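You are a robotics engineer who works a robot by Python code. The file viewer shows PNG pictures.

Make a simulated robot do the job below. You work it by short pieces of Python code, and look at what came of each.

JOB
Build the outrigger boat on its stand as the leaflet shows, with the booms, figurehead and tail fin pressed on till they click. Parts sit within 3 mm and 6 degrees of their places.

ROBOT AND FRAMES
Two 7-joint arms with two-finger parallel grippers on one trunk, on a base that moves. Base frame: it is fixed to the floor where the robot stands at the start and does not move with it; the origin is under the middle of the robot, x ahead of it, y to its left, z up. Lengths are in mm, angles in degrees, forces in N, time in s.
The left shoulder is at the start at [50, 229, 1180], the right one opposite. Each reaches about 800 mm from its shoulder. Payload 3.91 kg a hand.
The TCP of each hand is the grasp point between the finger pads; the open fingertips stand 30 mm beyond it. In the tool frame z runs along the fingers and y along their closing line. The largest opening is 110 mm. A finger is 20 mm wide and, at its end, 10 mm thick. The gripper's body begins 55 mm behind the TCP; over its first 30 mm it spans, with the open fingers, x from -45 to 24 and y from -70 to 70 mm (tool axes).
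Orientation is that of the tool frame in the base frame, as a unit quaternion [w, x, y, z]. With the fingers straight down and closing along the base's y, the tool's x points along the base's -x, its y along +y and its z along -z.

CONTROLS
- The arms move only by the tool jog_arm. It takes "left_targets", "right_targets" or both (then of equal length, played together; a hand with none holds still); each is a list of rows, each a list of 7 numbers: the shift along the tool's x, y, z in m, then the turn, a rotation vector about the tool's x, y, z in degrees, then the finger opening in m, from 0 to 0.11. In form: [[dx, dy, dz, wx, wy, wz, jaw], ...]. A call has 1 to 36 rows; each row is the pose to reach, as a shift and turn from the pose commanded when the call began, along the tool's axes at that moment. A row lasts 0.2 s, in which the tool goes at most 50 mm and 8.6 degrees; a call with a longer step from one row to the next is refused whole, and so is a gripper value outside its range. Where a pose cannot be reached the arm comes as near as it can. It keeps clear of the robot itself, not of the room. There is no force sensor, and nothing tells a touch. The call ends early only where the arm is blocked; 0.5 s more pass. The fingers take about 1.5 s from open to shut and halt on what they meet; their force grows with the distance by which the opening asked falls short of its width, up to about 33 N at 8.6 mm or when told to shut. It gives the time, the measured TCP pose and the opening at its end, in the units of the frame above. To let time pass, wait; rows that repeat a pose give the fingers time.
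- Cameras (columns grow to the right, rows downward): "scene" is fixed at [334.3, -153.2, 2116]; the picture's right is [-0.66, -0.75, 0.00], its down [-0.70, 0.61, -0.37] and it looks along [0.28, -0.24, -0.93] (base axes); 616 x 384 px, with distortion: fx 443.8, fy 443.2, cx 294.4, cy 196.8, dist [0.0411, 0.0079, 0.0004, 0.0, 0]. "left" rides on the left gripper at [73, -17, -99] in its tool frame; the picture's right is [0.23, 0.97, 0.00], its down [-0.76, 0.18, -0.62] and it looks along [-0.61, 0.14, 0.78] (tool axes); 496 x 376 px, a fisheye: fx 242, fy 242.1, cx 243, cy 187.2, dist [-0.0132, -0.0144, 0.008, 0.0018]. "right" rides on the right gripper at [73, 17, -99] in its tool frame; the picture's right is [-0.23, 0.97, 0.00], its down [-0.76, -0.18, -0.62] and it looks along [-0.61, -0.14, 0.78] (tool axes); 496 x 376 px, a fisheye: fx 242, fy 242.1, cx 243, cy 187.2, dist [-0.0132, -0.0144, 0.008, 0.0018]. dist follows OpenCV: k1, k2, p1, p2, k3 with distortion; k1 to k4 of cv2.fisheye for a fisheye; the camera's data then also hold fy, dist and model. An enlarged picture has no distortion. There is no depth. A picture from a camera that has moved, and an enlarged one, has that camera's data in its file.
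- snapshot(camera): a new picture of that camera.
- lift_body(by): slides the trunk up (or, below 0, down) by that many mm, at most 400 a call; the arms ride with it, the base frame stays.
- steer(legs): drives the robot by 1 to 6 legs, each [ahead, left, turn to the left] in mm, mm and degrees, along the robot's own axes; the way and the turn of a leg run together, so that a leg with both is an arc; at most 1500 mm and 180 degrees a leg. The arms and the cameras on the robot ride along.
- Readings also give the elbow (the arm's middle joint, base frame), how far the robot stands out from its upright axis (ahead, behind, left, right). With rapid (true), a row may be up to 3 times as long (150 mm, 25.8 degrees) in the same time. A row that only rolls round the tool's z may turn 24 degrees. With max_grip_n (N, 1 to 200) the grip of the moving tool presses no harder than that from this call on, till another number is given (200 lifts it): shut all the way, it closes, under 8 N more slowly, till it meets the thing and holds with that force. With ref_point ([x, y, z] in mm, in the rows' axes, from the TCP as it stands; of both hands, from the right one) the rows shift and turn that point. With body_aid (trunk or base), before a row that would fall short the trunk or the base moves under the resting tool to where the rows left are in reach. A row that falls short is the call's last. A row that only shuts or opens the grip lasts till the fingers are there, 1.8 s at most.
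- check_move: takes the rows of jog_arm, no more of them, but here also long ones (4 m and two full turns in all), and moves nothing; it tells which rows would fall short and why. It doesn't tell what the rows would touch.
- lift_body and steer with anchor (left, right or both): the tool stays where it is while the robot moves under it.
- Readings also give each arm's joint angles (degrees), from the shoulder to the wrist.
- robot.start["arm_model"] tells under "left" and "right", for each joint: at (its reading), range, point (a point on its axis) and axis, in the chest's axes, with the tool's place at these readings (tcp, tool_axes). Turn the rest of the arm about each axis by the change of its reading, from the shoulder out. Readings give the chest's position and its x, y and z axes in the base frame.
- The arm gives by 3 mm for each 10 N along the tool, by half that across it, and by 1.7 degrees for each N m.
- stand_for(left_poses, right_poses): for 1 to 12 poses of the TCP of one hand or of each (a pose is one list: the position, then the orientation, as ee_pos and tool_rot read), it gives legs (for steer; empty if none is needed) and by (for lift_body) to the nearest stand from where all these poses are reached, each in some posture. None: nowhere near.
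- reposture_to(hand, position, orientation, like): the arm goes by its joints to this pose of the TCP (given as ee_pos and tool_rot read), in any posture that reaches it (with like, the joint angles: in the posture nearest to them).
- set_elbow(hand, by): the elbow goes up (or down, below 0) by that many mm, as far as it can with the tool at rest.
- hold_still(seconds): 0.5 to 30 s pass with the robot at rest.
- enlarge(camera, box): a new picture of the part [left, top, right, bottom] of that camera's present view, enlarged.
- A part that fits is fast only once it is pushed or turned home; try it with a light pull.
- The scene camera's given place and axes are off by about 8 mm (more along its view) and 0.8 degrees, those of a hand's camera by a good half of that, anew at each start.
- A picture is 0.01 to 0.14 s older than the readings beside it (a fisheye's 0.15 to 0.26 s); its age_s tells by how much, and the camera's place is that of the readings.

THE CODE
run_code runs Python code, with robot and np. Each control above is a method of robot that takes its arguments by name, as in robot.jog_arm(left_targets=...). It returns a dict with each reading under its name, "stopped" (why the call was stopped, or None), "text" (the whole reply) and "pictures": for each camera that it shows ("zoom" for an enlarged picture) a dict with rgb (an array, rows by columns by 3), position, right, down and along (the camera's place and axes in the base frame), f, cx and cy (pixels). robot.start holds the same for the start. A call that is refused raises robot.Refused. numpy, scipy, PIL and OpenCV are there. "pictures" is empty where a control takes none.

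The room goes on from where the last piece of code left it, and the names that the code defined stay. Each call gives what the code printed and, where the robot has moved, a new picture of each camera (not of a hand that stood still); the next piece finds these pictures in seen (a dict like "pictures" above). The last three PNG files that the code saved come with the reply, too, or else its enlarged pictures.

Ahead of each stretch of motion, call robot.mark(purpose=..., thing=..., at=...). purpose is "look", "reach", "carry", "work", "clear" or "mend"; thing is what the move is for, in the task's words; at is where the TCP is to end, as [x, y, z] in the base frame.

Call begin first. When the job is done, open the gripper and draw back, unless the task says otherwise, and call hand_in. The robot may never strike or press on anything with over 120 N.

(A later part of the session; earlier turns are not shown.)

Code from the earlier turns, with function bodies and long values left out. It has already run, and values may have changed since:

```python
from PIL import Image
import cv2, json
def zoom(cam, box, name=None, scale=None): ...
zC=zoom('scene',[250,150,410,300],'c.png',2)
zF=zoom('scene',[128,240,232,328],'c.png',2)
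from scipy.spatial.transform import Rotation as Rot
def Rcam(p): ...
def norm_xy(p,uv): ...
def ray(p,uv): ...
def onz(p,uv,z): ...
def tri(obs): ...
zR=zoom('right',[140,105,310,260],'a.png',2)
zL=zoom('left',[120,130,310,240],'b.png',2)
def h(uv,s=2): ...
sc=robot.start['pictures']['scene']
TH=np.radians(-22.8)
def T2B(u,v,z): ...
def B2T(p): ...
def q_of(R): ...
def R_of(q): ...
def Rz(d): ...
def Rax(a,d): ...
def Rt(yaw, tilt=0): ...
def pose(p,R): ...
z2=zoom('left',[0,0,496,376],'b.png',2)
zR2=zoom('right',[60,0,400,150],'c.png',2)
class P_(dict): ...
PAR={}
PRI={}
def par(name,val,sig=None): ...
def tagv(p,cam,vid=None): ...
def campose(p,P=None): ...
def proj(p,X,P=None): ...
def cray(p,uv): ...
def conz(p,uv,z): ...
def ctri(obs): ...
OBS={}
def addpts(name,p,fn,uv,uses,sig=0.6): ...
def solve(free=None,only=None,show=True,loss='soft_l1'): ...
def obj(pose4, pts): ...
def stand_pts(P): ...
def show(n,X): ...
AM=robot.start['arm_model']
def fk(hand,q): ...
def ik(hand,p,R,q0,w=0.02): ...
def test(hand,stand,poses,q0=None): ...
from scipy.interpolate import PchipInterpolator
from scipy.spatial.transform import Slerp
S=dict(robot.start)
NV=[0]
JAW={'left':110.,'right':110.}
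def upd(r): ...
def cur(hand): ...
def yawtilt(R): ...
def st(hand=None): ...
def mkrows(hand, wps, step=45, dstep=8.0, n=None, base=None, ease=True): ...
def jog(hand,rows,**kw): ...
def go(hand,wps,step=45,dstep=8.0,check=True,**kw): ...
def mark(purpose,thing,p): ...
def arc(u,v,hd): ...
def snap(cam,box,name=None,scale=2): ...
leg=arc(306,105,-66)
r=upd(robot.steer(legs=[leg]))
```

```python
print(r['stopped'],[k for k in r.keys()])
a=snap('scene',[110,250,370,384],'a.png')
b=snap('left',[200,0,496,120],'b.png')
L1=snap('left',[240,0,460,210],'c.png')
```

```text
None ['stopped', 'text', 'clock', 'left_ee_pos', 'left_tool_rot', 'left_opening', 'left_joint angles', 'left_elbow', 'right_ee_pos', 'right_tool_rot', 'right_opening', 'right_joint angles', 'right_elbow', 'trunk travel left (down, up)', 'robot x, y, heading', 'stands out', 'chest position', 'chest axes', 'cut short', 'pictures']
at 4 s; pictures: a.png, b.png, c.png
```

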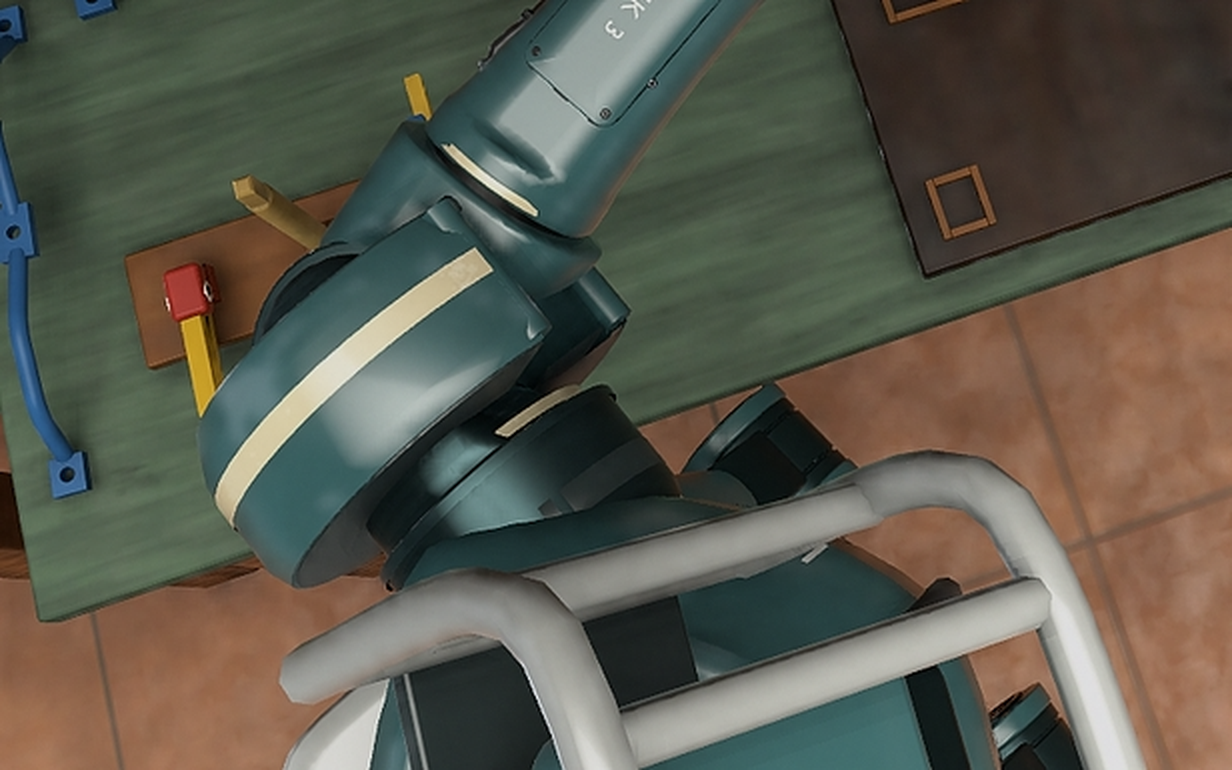

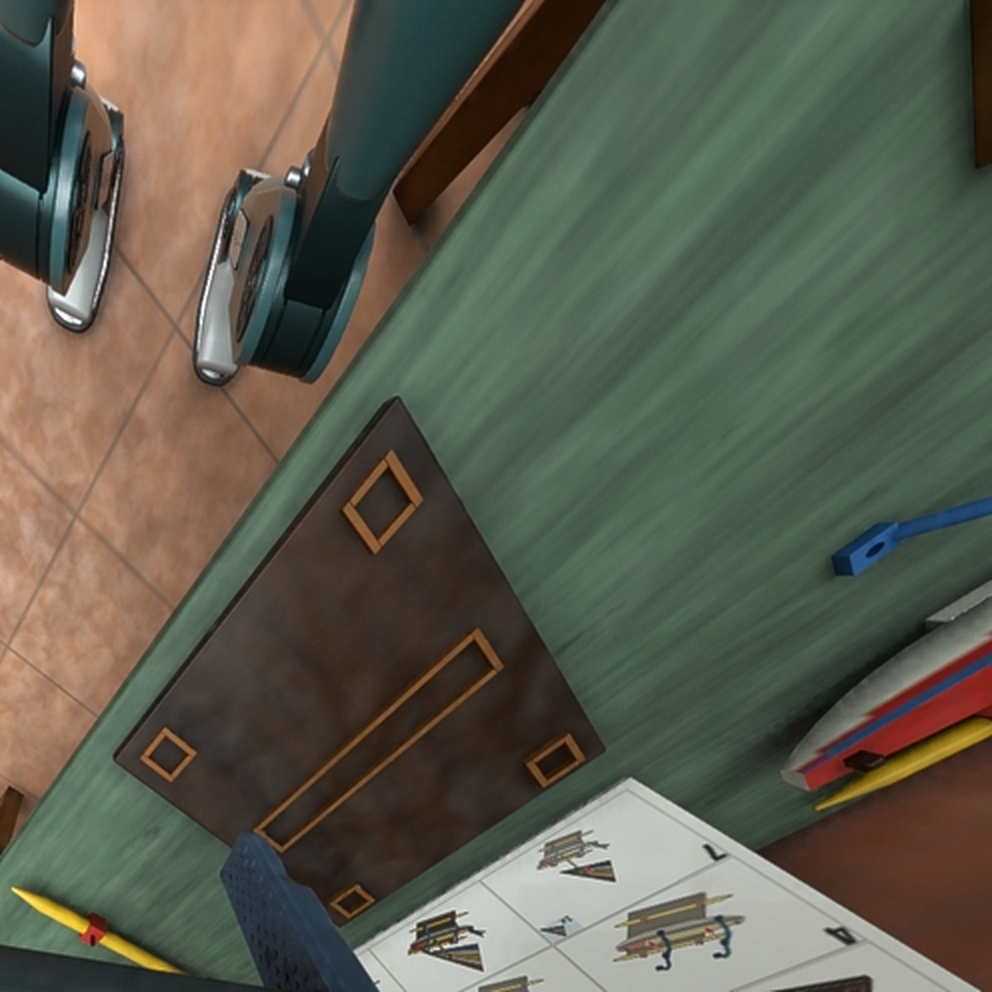

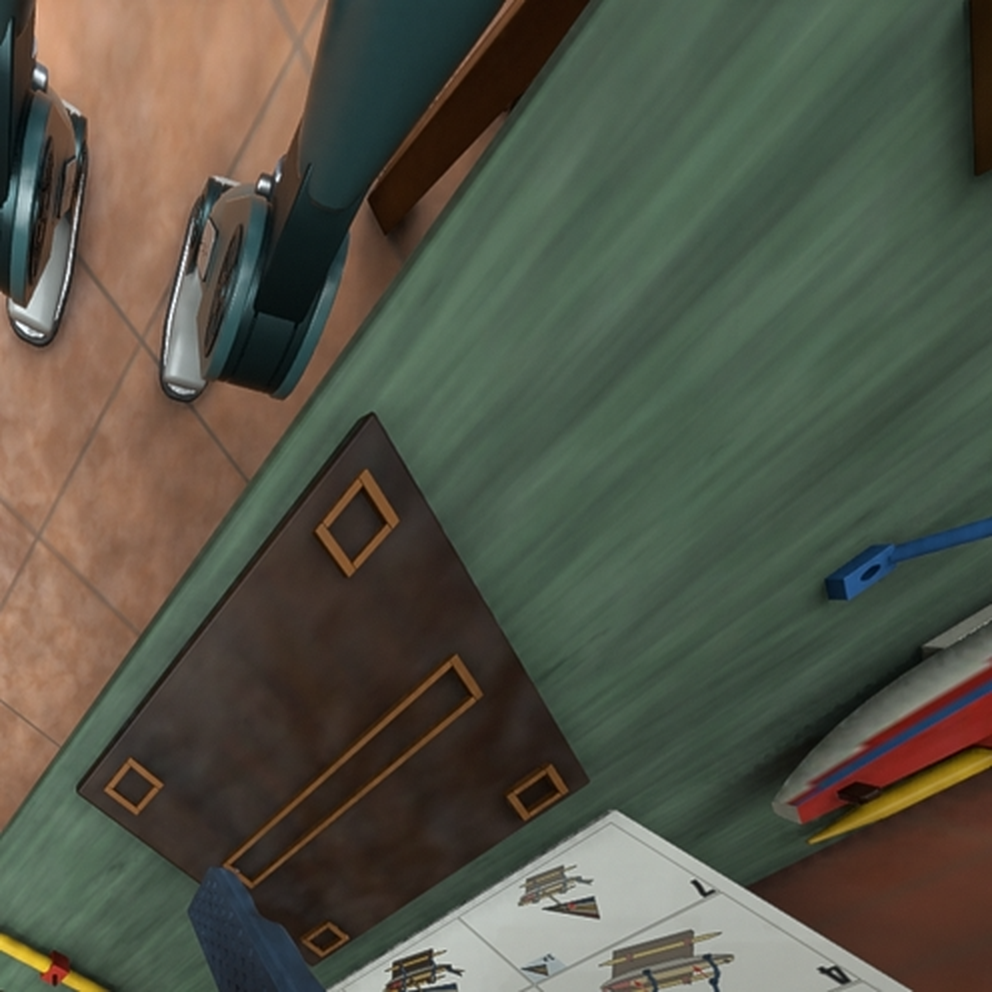

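```python
addpts('standL1',L1,lambda P:stand_pts(P)[[0,1,2,3,8,9,10,11,5,6,16,17,18,19,12,13,14]],h([(105,787),(132,759),(162,785),(136,813),(317,530),(367,472),(399,518),(349,575),(459,656),(482,693),(508,797),(551,766),(568,792),(526,820),(303,940),(329,925),(348,938)]),['stand','stand_d'],0.7)
solve()
for tl in (0,5,10):
    print(tl,robot.stand_for(left_poses=[pose(T2B(1121,195,838),Rt(88,tl)),pose(T2B(1000,175,870),Rt(90)),pose(T2B(716,-245,880),Rt(90))])['text'])
print(robot.stand_for(left_poses=[pose(T2B(1000,175,870),Rt(90)),pose(T2B(716,-245,880),Rt(90))])['text'])
show('leaf top L',ctri([(sc,(239,80)),(z2,h((112,667)))]))
```

```text
c_left [ 1.83  6.83  1.37 -0.02  0.08  0.22] +- [1.4  1.81 2.16 0.12 0.15 0.17]
c_right [-0.31 -2.33  1.4   0.    0.09 -0.39] +- [1.32 1.7  2.03 0.12 0.16 0.18]
c_scene [ 4.02 -0.25 20.22 -1.27  0.09  0.31] +- [2.6  3.07 4.43 0.11 0.14 0.21]
floor [ 373.22 -232.12    0.     -0.29] +- [1.93 1.76 0.01 0.22]
pitch [300.06] +- [0.65]
stand [ 718.59 -243.39  822.86   -0.35] +- [2.19 2.01 2.64 0.22]
stand_d [139.99  99.99  18.39  16.41  21.44 105.49] +- [0.59 0.4  0.14 0.11 0.26 0.46]
v_L0 [ 0.05  0.09 -0.04  0.    0.03  0.02] +- [0.35 0.35 0.35 0.07 0.06 0.07]
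v_L1 [-0.02  0.    0.05 -0.   -0.03 -0.01] +- [0.35 0.35 0.35 0.07 0.06 0.07]
v_R0 [-0.   -0.03  0.01  0.    0.   -0.02] +- [0.35 0.35 0.35 0.07 0.07 0.07]
{'floorS': 0.92, 'floorR': 0.7, 'floorL': 1.09, 'standS': 0.74, 'standR': 0.83, 'standL': 0.94, 'standL1': 1.06}
0 legs: None
by: None
5 legs: []
by: -100.0
10 legs: []
by: -100.0
legs: []
by: 0.0
leaf top L [1119.04 -107.35 1058.82] [1.02, 1.02]
at 4 s; pictures: scene
```

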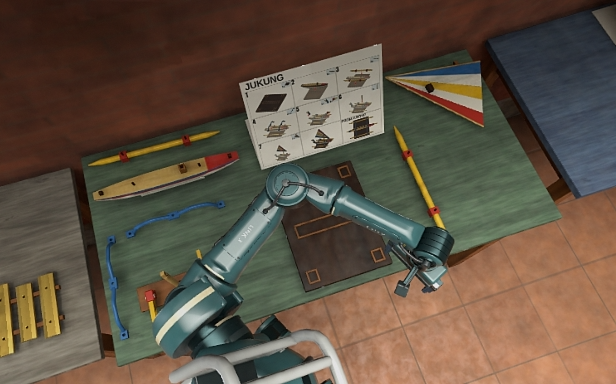

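```python
mark('reach','hull',(1000,175,880))
r=upd(robot.lift_body(by=-90));print(r['text'][-200:]);st('left')
L2=snap('left',[240,20,496,260],'a.png')
rows=mkrows('left',[((620,-260,995),Rt(-25),100),((760,-130,1000),Rt(20),90)])
print(len(rows),robot.check_move(left_targets=rows)['text'])
```

```text
t x, y, heading: [321.8, -26.5, -89.3]
stands out: [512.0, 295.0, 332.0, 601.0]
chest position: [322.3, -25.6, 1090.3]
chest axes: [[0.008, -1.0, 0.0003], [1.0, 0.008, -0.0001], [0.0001, 0.0003, 1.0]]
left [ 489.92 -330.15  994.8 ] yaw -66.71 lean [0. 0.] open 110.2 q [ 106.   12.  -96.   82.  -74.   90. -110.] elbow [ 693. -109. 1177.]
chest [ 307.04  101.3  1090.3 ] head -66.5 t 6.0
12 every row is in reach
at 6 s; pictures: scene, right, left, a.png
```

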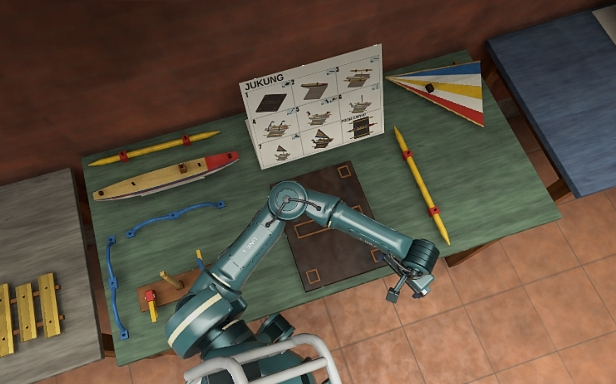

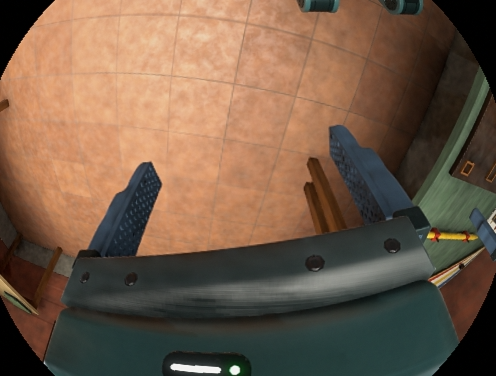

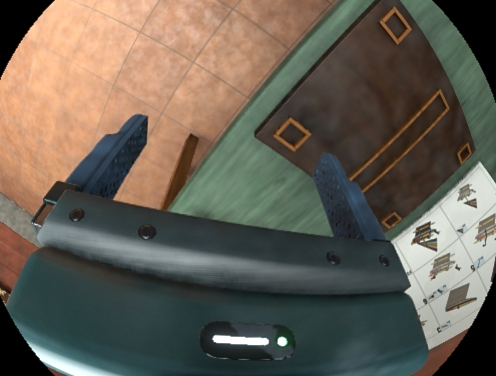

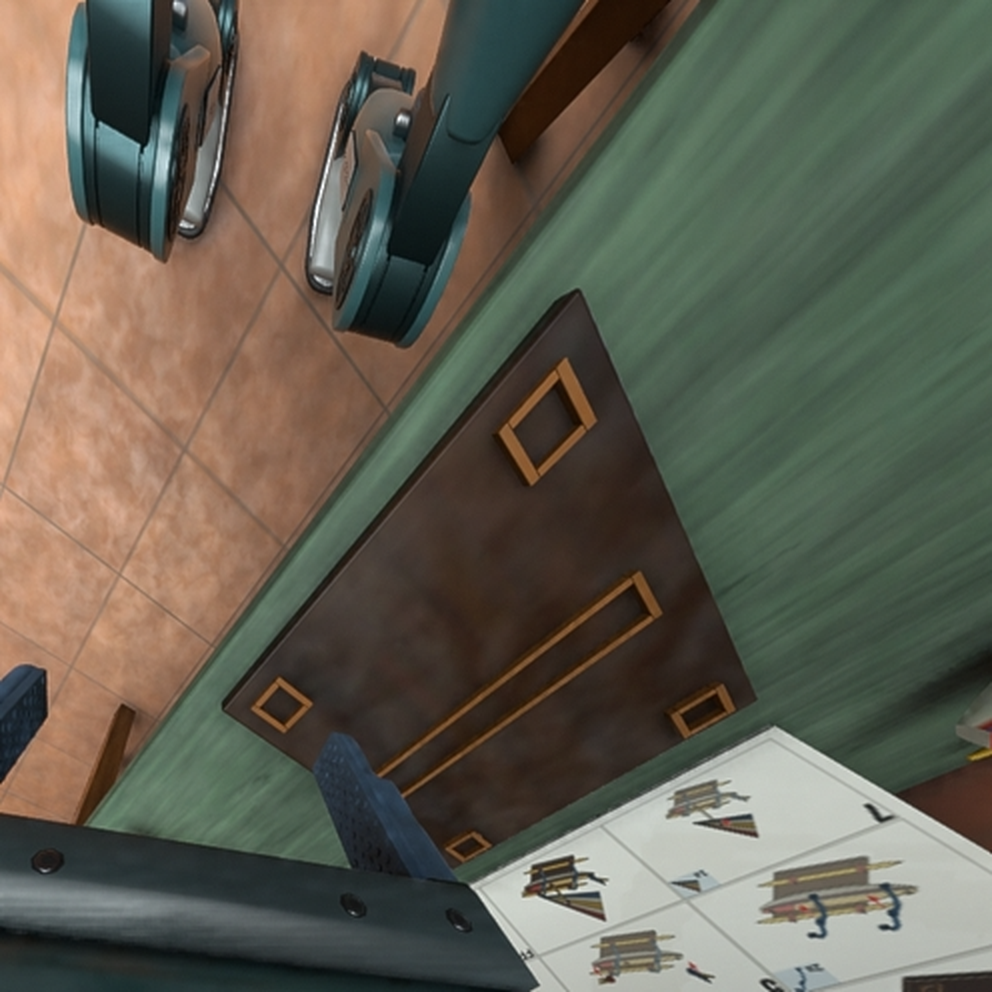

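```python
def go(hand,wps,step=45,dstep=8.0,check=True,**kw):
    rows=mkrows(hand,wps,step,dstep)
    if check:
        c=robot.check_move(**{hand+'_targets':rows})
        if 'every row is in reach' not in c['text']: print('CHECK:',c['text']);return None
    r=jog(hand,rows,**kw);st(hand);return r
addpts('standL2',L2,lambda P:stand_pts(P)[[0,1,2,3,8,9,10,11,5,6,16,17,18,19]],h([(252,709),(280,678),(311,703),(283,732),(498,434),(567,359),(596,420),(531,485),(641,573),(661,614),(670,715),(723,684),(735,709),(683,738)]),['stand','stand_d'],0.7)
r=go('left',[((630,-260,1000),Rt(-22),102),((800,-130,1005),Rt(35),92)])
L3=snap('left',[60,0,400,230],'a.png')
```

```text
left [ 798.46 -131.02 1001.8 ] yaw 34.97 lean [-0.36 -0.07] open 91.8 q [ 118.   72. -105.  107.  -78.   99.  -43.] elbow [ 844.  164. 1142.]
chest [ 306.73  100.73 1091.6 ] head -66.5 t 9.3
at 9 s; pictures: scene, left, a.png
```

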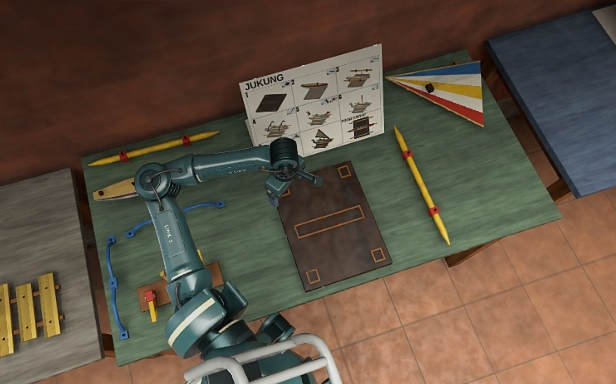

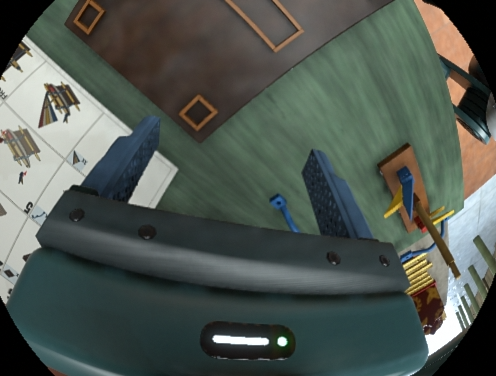

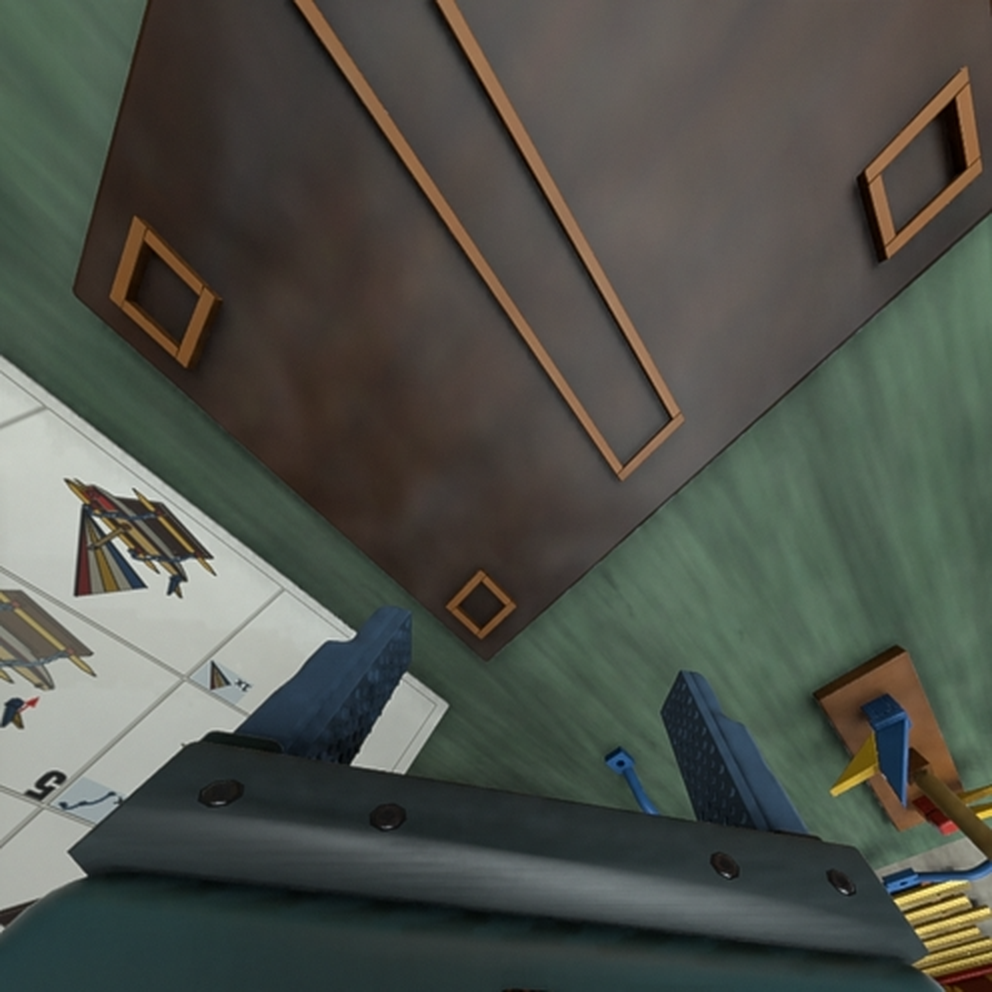

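```python
from scipy.ndimage import map_coordinates,gaussian_filter
from PIL import ImageDraw
def live(cam):
    p=robot.snapshot(camera=cam)['pictures'][cam]
    return tagv(p,cam,None if cam=='scene' else cam[0].upper()+str(NV[0]))
def snapat(cam,X,half=42,name=None,scale=2,base=None):
    p=base or live(cam);u,v=proj(p,X)[0];H,W=p['rgb'].shape[:2]
    u=float(np.clip(u,half,W-half));v=float(np.clip(v,half*(1 if cam!='scene' else .625),H-half*(1 if cam!='scene' else .625)))
    hv=half if cam!='scene' else half*.625
    return snap(cam,[u-half,v-hv,u+half,v+hv],name,scale)
def chan(p,ch):
    im=p['rgb'].astype(float)
    return gaussian_filter(im@np.array(ch,float),0.7)
EDG={}
def addedges(name,p,fn,uses,ch=(1,0,0),w=3.0,thr=6,sig=0.5,per=6,pol=True,mask=None,trim=0.15):
    # fn(P)-> (N,2,3) segments; polarity: bright side is where fn's third point lies (N,3,3)
    seg=fn(PAR);G=chan(p,ch);H,W=G.shape;K=[];M=[]
    for i,sg in enumerate(seg):
        a,b=proj(p,sg[:2]);L=np.linalg.norm(b-a)
        o,R=campose(p)
        if L<3 or L>5000 or ((sg[:2]-o)@R[:,2]).min()<10: continue
        t=(b-a)/L;n=np.array([-t[1],t[0]])
        if len(sg)>2 and (proj(p,sg[2])[0]-a)@n<0: n=-n
        for s in np.linspace(trim,1-trim,int(np.clip(L/per,2,14))):
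            x=a+(b-a)*s
            if not(w+2<x[0]<W-w-3 and w+2<x[1]<H-w-3): continue
            if mask is not None and not mask(x): continue
            d=np.arange(-w-.5,w+.51,.1)
            pr=np.mean([map_coordinates(G,[x[1]+d*n[1]+k*t[1],x[0]+d*n[0]+k*t[0]],order=3,prefilter=False) for k in(-1,0,1)],0)
            g=np.gradient(pr,d)
            if len(sg)<3 or not pol: g=np.abs(g)
            j=np.argmax(g)
            if g[j]<thr or j<4 or j>len(d)-5: continue
            K.append(i);M.append(x+d[j]*n)
    if len(K)<2: OBS.pop(name,None);return 0
    K=np.array(K);M=np.array(M);cnt=np.bincount(K)[K];sg_=sig*np.sqrt(np.maximum(cnt/3,1))
    def f(P):
        s=fn(P);a=proj(p,s[:,0],P)[K];b=proj(p,s[:,1],P)[K];t=(b-a);t/=np.linalg.norm(t,axis=1,keepdims=True)
        return ((M-a)[:,0]*t[:,1]-(M-a)[:,1]*t[:,0])/sg_
    OBS[name]=(f,set(uses)|{'c_'+p['cam']}|({'v_'+p['vid']} if p['vid'] else set()));EDG[name]=M
    return len(K)
def overlay(p,name,segs=None,pts=None,edges=(),scale=2,crop=None):
    im=Image.fromarray(p['rgb']).resize((p['rgb'].shape[1]*scale,p['rgb'].shape[0]*scale),Image.LANCZOS);d=ImageDraw.Draw(im)
    f=lambda uv:(np.array(uv)+.5)*scale-.5
    if segs is not None:
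        for sg in segs:
            a,b=f(proj(p,sg[:2]));d.line([tuple(a),tuple(b)],fill=(0,255,255))
    if pts is not None:
        for x in f(proj(p,pts)): d.line([x[0]-4,x[1],x[0]+4,x[1]],fill=(255,0,255));d.line([x[0],x[1]-4,x[0],x[1]+4],fill=(255,0,255))
    for e in edges:
        for x in f(EDG.get(e,np.zeros((0,2)))): d.ellipse([x[0]-1.5,x[1]-1.5,x[0]+1.5,x[1]+1.5],fill=(255,0,0))
    if crop: im=im.crop(crop)
    if name: im.save(name)
    return im
par('rimw',[4.0],1)
def rect(cu,cv,hu,hv,z,inw):
    c=[(cu-hu,cv-hv),(cu-hu,cv+hv),(cu+hu,cv+hv),(cu+hu,cv-hv)];L=[]
    for i in range(4):
        a=np.array(c[i]);b=np.array(c[(i+1)%4]);m=(a+b)/2;n=np.array([cu,cv])-m;n=n/np.linalg.norm(n)
        L.append([(*a,z),(*b,z),(*(m+n*inw),z)])
    return L
def stand_segs(P):
    a,b,c,d,e,f=P['stand_d'];w=P['rimw'][0];L=[]
    for (cu,cv,hu,hv) in [(-a,-b,c,d),(0,0,e,f),(-a,b,c,d),(a,-b,c,d),(a,b,c,d)]:
        L+=rect(cu,cv,hu,hv,0,1)+rect(cu,cv,hu-w,hv-w,0,-1)
    return obj(P['stand'],np.array(L).reshape(-1,3)).reshape(-1,3,3)
addpts('standL3',L3,lambda P:stand_pts(P)[[5,6,8,9,10,11,12,13,14,15,16,17,18,19]],h([(684,418),(622,479),(966,68),(982,170),(886,258),(864,171),(215,296),(186,367),(110,297),(135,215),(481,571),(516,605),(481,640),(446,606)])[[0,1,2,3,4,5,6,7,8,9,10,11,12,13]],['stand','stand_d'],0.7)
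print(proj(L3,stand_pts(PAR))*2)
F=live('left')
L3a=snapat('left',stand_pts(PAR)[16:].mean(0),base=F)
L3b=snapat('left',stand_pts(PAR)[5:7].mean(0),base=F)
L3c=snapat('left',stand_pts(PAR)[12:16].mean(0),base=F)
L3r=snap('left',[365,135,480,290],'a.png')
L3f1=snap('left',[95,100,185,190],'b.png');L3f2=snap('left',[285,135,375,225],'c.png')
```

```text
[[  704.93 -1871.91]
 [  794.   -1231.41]
 [  630.2   -812.77]
 [  525.42 -1236.82]
 [  311.08  -282.13]
 [  683.21   403.91]
 [  619.11   467.21]
 [  248.63   -86.23]
 [  970.01    34.27]
 [  985.35   144.53]
 [  889.37   236.1 ]
 [  866.65   144.13]
 [  121.67   191.6 ]
 [  203.94   276.66]
 [  175.68   348.89]
 [   97.68   276.47]
 [  476.66   558.61]
 [  512.51   595.68]
 [  477.48   629.1 ]
 [  441.65   595.82]]
at 9 s; pictures: a.png, b.png, c.png
```

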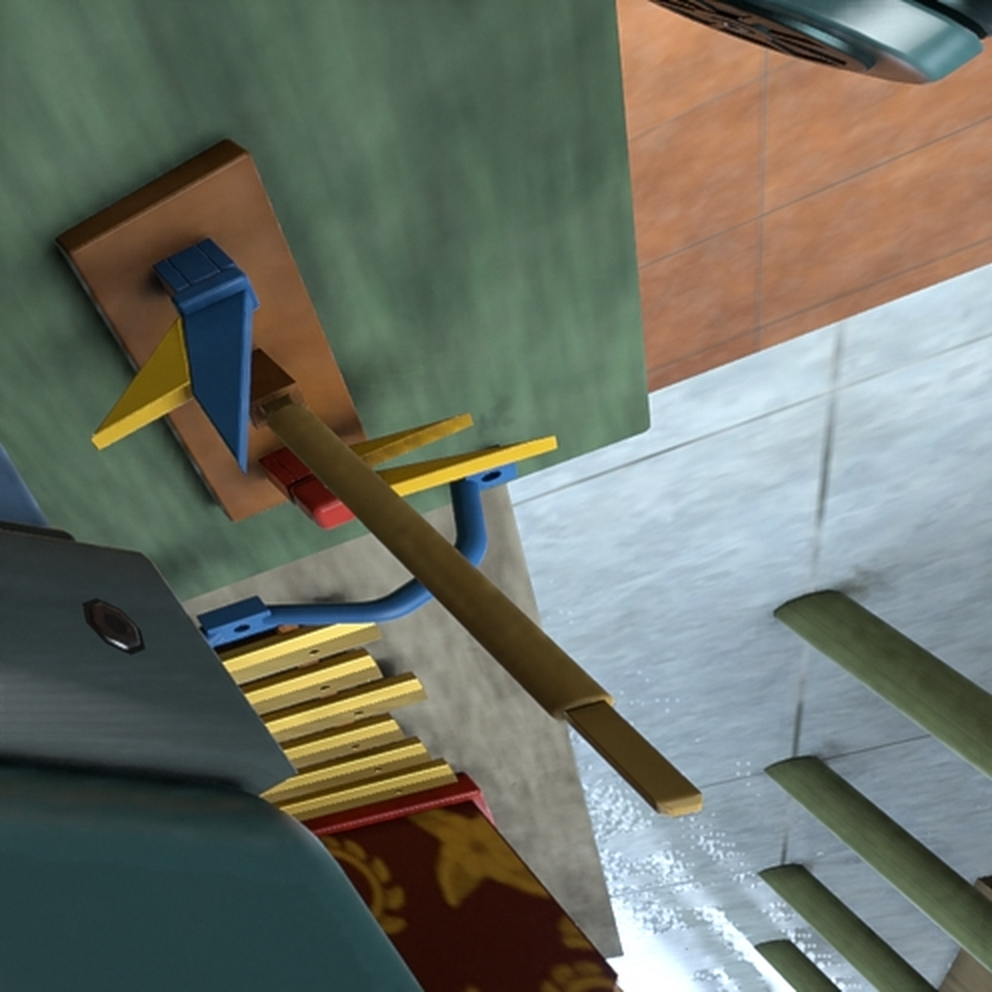

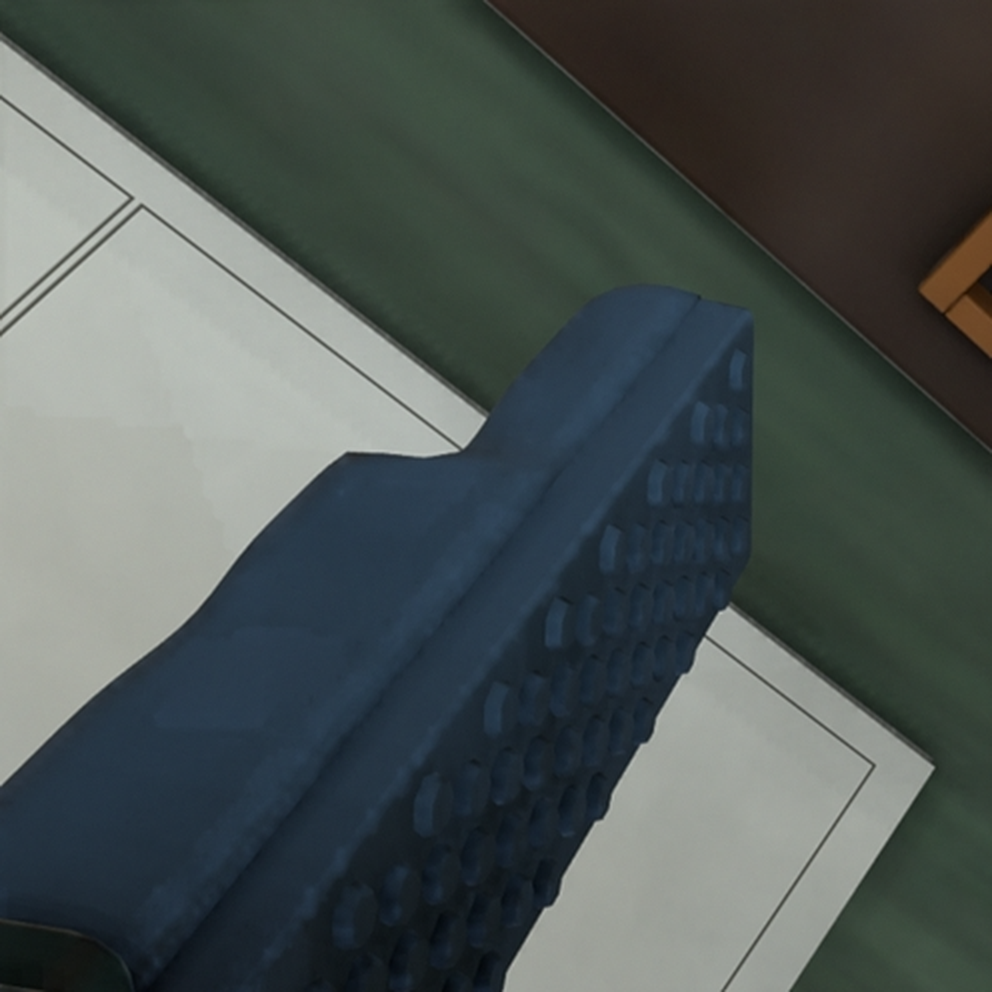

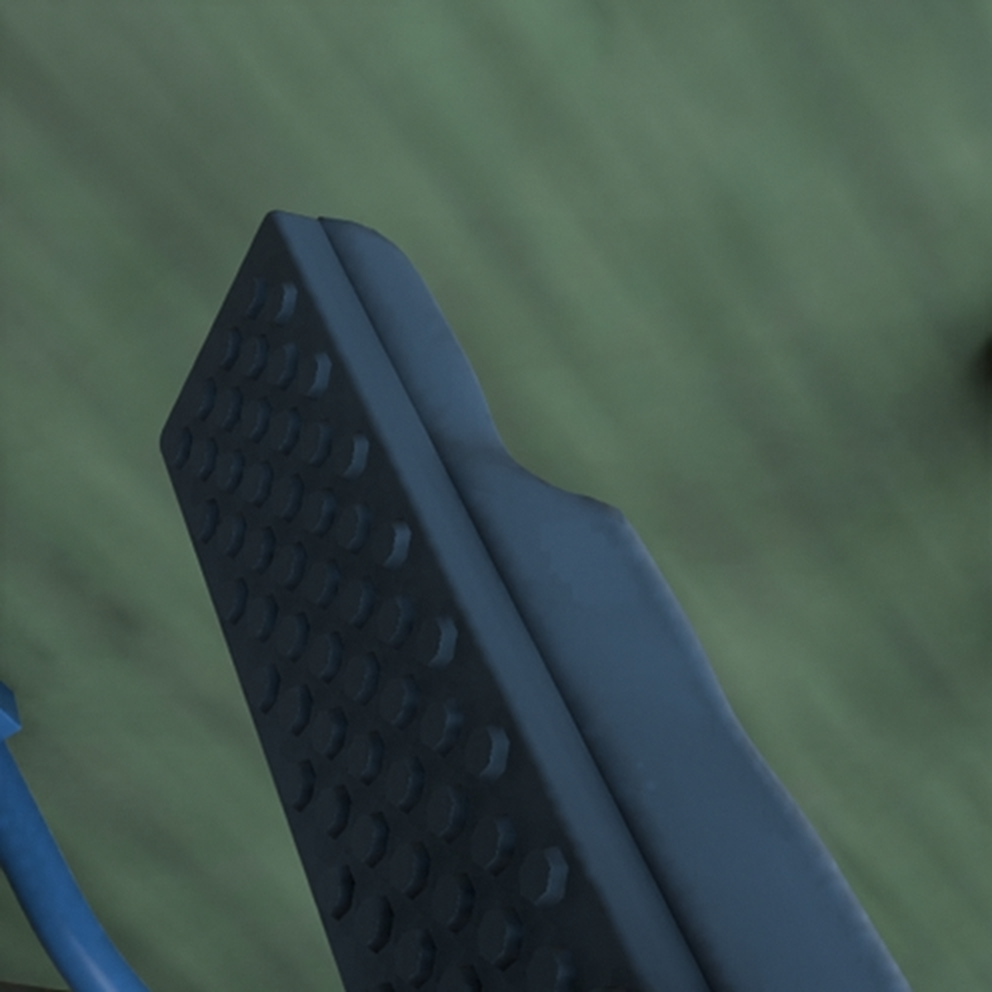

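```python
addpts('standL3',L3,lambda P:stand_pts(P)[[5,6,8,9,10,11,12,13,14,15,16,17,18,19]],h([(684,418),(622,479),(966,68),(982,170),(886,258),(864,171),(135,215),(215,296),(186,367),(110,297),(481,571),(516,605),(481,640),(446,606)]),['stand','stand_d'],0.7)
CAMT={'left':(np.array([73,-17,-99.]),),'right':(np.array([73,17,-99.]),)}
# nominal camera pose in the tool frame, from the start readings
def camtool(cam,p,S_):
    R=R_of(S_[cam+'_tool_rot']);return R.T@(p['position']-np.array(S_[cam+'_ee_pos'])),R.T@Rcam(p)
print(camtool('left',robot.start['pictures']['left'],robot.start));print(camtool('left',F,S))
print(camtool('right',robot.start['pictures']['right'],robot.start))
CT={c:camtool(c,robot.start['pictures'][c],robot.start) for c in('left','right')}
def toolview(p):
    q=dict(p);q['position'],q['R0']=CT[p['cam']];q['vid']=None;return q
par('pad',[10,30,0],[.6,.7,.8])
def padpts(P,op,side): 
    a,z,g=P['pad'];return np.array([[a,side*(op/2+g),z],[-a,side*(op/2+g),z]])
addpts('padL3a',toolview(L3f1),lambda P:padpts(P,91.8,-1),h([(753,311),(750,563)]),['pad'],1.5)
addpts('padL3b',toolview(L3f2),lambda P:padpts(P,91.8,1),h([(272,208),(158,443)]),['pad'],1.5)
addpts('padL0',toolview(zL),lambda P:padpts(P,110.2,-1),h([(166,137),(171,284)]),['pad'],1)
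addpts('padR0',toolview(zR),lambda P:padpts(P,110.2,-1),h([(94,380),(167,516)]),['pad'],1)
addpts('padR0b',toolview(zR2),lambda P:padpts(P,110.2,1),h([(716,704),(713,758)]),['pad'],1)
solve()
show('mast top',ctri([(zF,h((456,290))),(L3r,h((680,806)))]))
show('fin blue',ctri([(zF,h((774,163))),(L3r,h((244,470)))]))
```

```text
(array([ 73.67, -18.65, -98.65]), array([[ 0.23, -0.76, -0.6 ],
       [ 0.97,  0.18,  0.14],
       [-0.  , -0.62,  0.78]]))
(array([ 72.49, -16.34, -99.73]), array([[ 0.23, -0.76, -0.61],
       [ 0.97,  0.18,  0.14],
       [ 0.  , -0.62,  0.78]]))
(array([ 73.9 ,  17.6 , -98.17]), array([[-0.23, -0.76, -0.61],
       [ 0.97, -0.18, -0.14],
       [ 0.  , -0.62,  0.78]]))
c_left [ 4.5   5.   -0.02 -0.02  0.46 -0.19] +- [0.23 0.46 1.08 0.09 0.07 0.06]
c_right [ 1.15 -1.99  1.16 -0.01  0.44 -0.77] +- [0.38 0.52 1.02 0.1  0.1  0.09]
c_scene [ 3.46  1.95 19.72 -1.27 -0.13 -0.2 ] +- [2.01 2.04 2.12 0.09 0.09 0.08]
floor [ 373.73 -229.66    0.      0.26] +- [1.18 1.28 0.01 0.09]
pad [ 9.95 29.99  1.82] +- [0.11 0.67 0.34]
pitch [300.] +- [0.4]
stand [ 718.68 -238.06  823.44    0.2 ] +- [0.55 0.39 1.18 0.07]
stand_d [139.87  99.97  18.38  16.38  21.34 105.32] +- [0.21 0.16 0.09 0.08 0.22 0.22]
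v_L0 [ 0.09  0.24  0.01 -0.03  0.04 -0.  ] +- [0.34 0.33 0.33 0.06 0.05 0.05]
v_L1 [-0.18  0.08  0.13 -0.03 -0.07 -0.02] +- [0.32 0.32 0.32 0.06 0.05 0.06]
v_L2 [-0.04 -0.25 -0.29  0.05  0.04 -0.02] +- [0.32 0.32 0.32 0.06 0.05 0.06]
v_L3 [-0.2  -0.15 -0.07  0.04 -0.02 -0.03] +- [0.33 0.32 0.31 0.06 0.06 0.06]
v_R0 [ 0.    0.08  0.18 -0.02  0.02 -0.04] +- [0.32 0.31 0.33 0.07 0.07 0.07]
{'floorS': 0.91, 'floorR': 0.71, 'floorL': 1.13, 'standS': 0.74, 'standR': 0.86, 'standL': 0.94, 'standL1': 1.05, 'standL2': 0.73, 'standL3': 0.66, 'padL3a': 3.28, 'padL3b': 0.66, 'padL0': 1.02, 'padR0': 0.65, 'padR0b': 0.95}
mast top [ 671.96  229.48 1005.18] [0.11, 0.11]
fin blue [707.37 149.31 909.08] [0.53, 0.53]
at 9 s; pictures: none, as the robot has not moved
```

```python
CT['left']=(np.array([73.2,-17.2,-98.9]),CT['left'][1]);CT['right']=(np.array([73.2,17.2,-98.9]),CT['right'][1])
_tagv=tagv
def tagv(p,cam,vid=None):
    _tagv(p,cam,vid)
    if cam!='scene' and not p.get('avg'):
        t,R=cur(cam);p2=t+R@CT[cam][0]
        if np.linalg.norm(p2-p['position'])<4: p['position']=(p2+p['position'])/2;p['avg']=True
        p['tool']=(p['position']-R@CT[cam][0],R)
        PRI['v_'+vid]=(np.zeros(6),np.array([.4,.4,.4,.05,.05,.05]))
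    return p
for k in ('v_L0','v_L1','v_L2','v_R0'): PRI[k]=(np.zeros(6),np.array([.55,.55,.55,.05,.05,.05]))
for p in (L3,L3a,L3b,L3c,L3r,F): tagv(p,'left','L3')
addpts('padL3a',toolview(L3f1),lambda P:padpts(P,91.8,-1),h([(753,311),(750,563)]),['pad'],3)
addpts('padL3b',toolview(L3f2),lambda P:padpts(P,91.8,1),h([(272,208),(158,443)]),['pad'],3)
addpts('padL0',toolview(zL),lambda P:padpts(P,110.2,-1),h([(166,137),(171,284)]),['pad'],1.5)
addpts('padR0',toolview(zR),lambda P:padpts(P,110.2,-1),h([(94,380),(167,516)]),['pad'],1.5)
addpts('padR0b',toolview(zR2),lambda P:padpts(P,110.2,1),h([(716,704),(713,758)]),['pad'],1.5)
solve(show=False)
SU=['stand','stand_d','rimw']
for it in range(2):
    for n,p,w in [('S',zC,2),('R',zR,2),('L1',L1,2),('L2',L2,2),('L3',L3,2),('L3a',L3a,4),('L3b',L3b,4),('L3c',L3c,4)]:
        k=addedges('stE'+n,p,stand_segs,SU,w=w,sig=0.5 if w==2 else .7)
    solve(show=(it==1))
im=Image.new('RGB',(992,992))
for i,(n,p) in enumerate([('L3a',L3a),('L3b',L3b),('L3c',L3c),('L2',L2)]): im.paste(overlay(p,None,stand_segs(PAR),edges=['stE'+n],scale=1),(496*(i%2),496*(i//2)))
im.save('a.png')
```

```text
c_left [ 3.38  4.17  1.41  0.03  0.41 -0.07] +- [0.22 0.47 0.98 0.05 0.05 0.06]
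c_right [ 1.4  -3.07  2.4  -0.02  0.41 -0.67] +- [0.37 0.52 1.01 0.07 0.08 0.08]
c_scene [ 4.6   2.65 19.88 -1.25 -0.13 -0.07] +- [1.67 1.69 1.73 0.07 0.08 0.07]
floor [ 373.24 -229.38    0.      0.15] +- [0.89 1.01 0.01 0.09]
pad [ 9.84 29.85  1.22] +- [0.15 0.67 0.33]
pitch [299.62] +- [0.39]
rimw [4.72] +- [0.03]
stand [ 718.8  -239.13  821.5     0.09] +- [0.5  0.35 1.14 0.07]
stand_d [140.14 100.1   18.56  16.55  21.56 105.61] +- [0.2  0.14 0.04 0.04 0.06 0.16]
v_L0 [ 0.4   0.72  0.27 -0.04  0.04 -0.01] +- [0.5  0.47 0.47 0.04 0.04 0.04]
v_L1 [-0.06  0.37  0.16 -0.04 -0.04  0.05] +- [0.4  0.4  0.39 0.04 0.04 0.04]
v_L2 [ 0.21 -0.31 -0.35 -0.01  0.04  0.01] +- [0.39 0.38 0.37 0.04 0.04 0.04]
v_L3 [ 0.12 -0.4  -0.03  0.09 -0.01 -0.04] +- [0.37 0.34 0.31 0.04 0.04 0.03]
v_R0 [-0.56  0.09  0.   -0.01 -0.01 -0.02] +- [0.41 0.41 0.5  0.05 0.05 0.05]
{'floorS': 0.96, 'floorR': 0.72, 'floorL': 1.13, 'standS': 0.84, 'standR': 0.79, 'standL': 1.04, 'standL1': 1.22, 'standL2': 0.82, 'standL3': 0.84, 'padL3a': 1.42, 'padL3b': 0.37, 'padL0': 1.08, 'padR0': 0.46, 'padR0b': 0.56, 'stES': 0.16, 'stER': 0.36, 'stEL1': 0.35, 'stEL2': 0.35, 'stEL3': 0.27, 'stEL3a': 0.16, 'stEL3b': 0.61, 'stEL3c': 0.12}
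at 9 s; pictures: a.png
```

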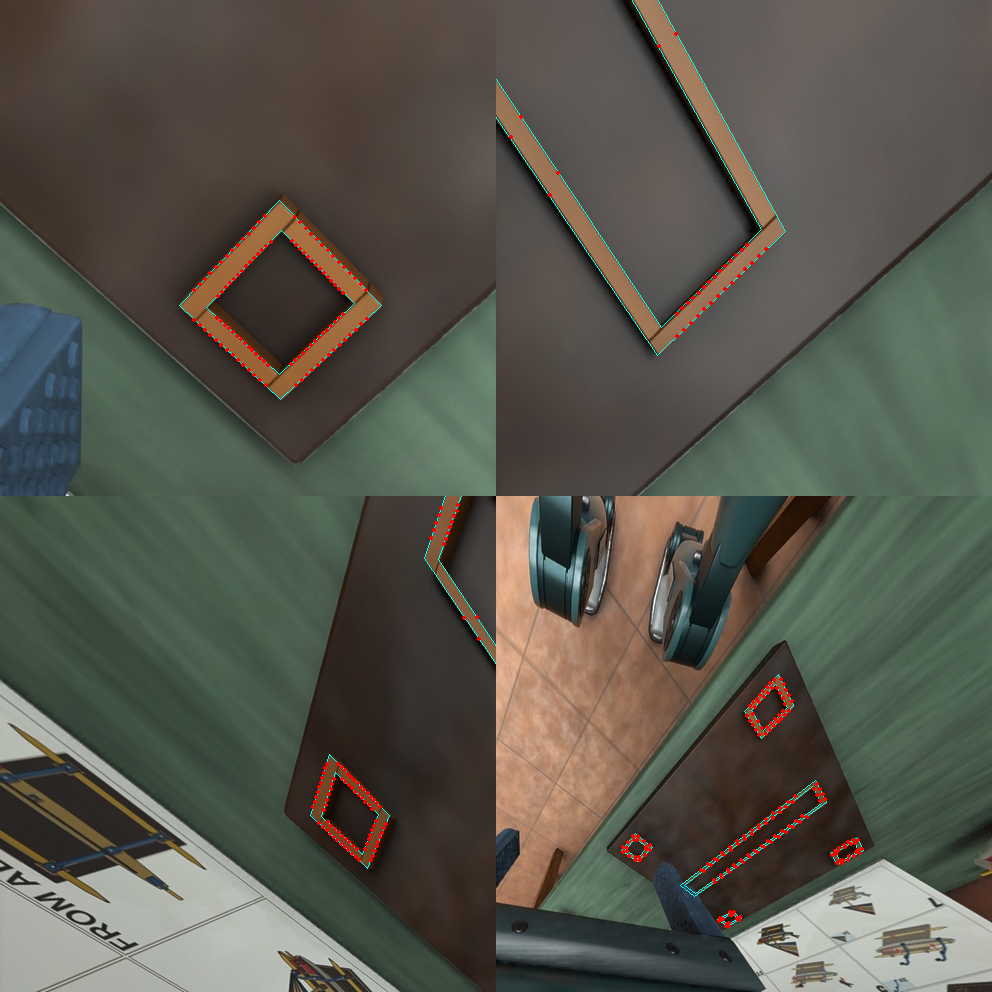

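```python
r=go('left',[((920,40,1000),Rt(68),88),((1003,180,950),Rt(90),84)])
F4=live('left')
L4=snap('left',[90,0,360,250],'a.png')
```

```text
left [1002.73  180.69  950.9 ] yaw 89.96 lean [0.38 0.16] open 83.7 q [ 98. 113. -85.  87. -94. 102. -50.] elbow [ 764.  354. 1079.]
chest [ 306.51  100.75 1090.2 ] head -66.5 t 11.9
at 12 s; pictures: scene, left, a.png
```

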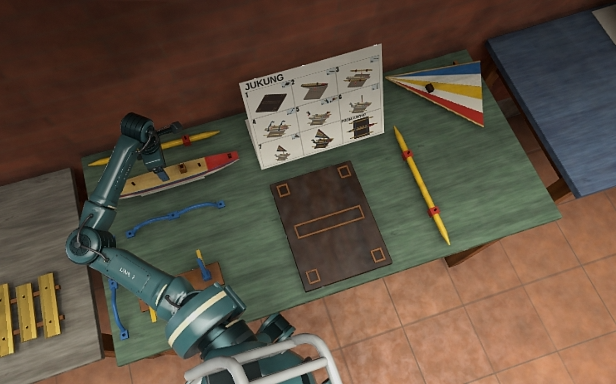

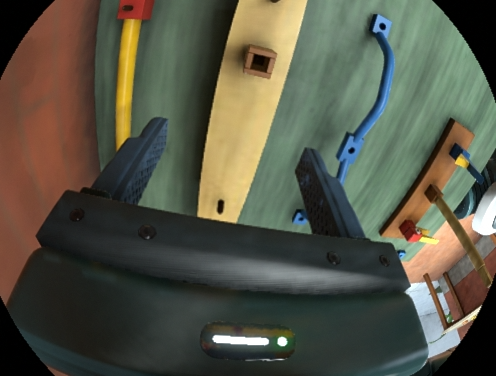

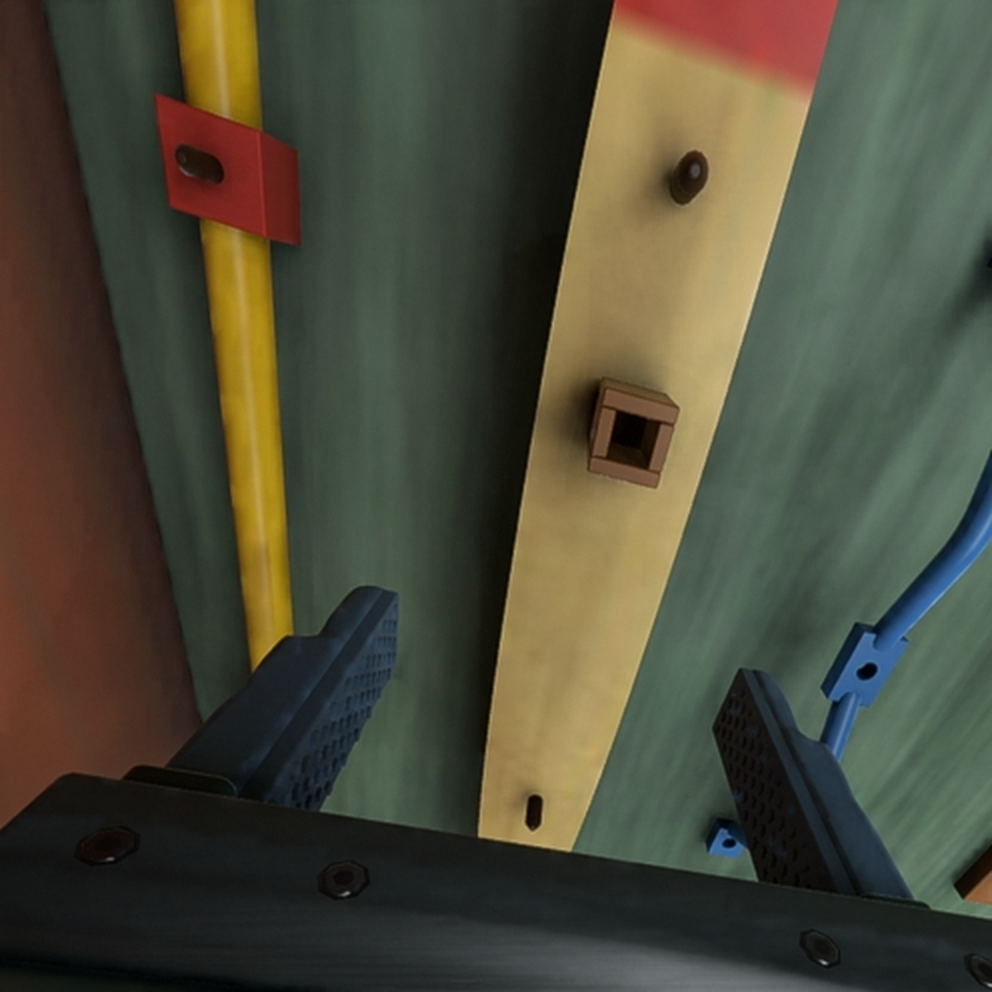

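```python
L4m=snap('left',[400,150,496,320],'a.png')
L4s=snap('left',[215,15,305,105],'b.png')
L4p=snap('left',[180,160,263,243])
L4f=snap('left',[90,0,180,90])
zA1=snap('scene',[150,140,250,200],'c.png')
```

```text
at 12 s; pictures: a.png, b.png, c.png
```

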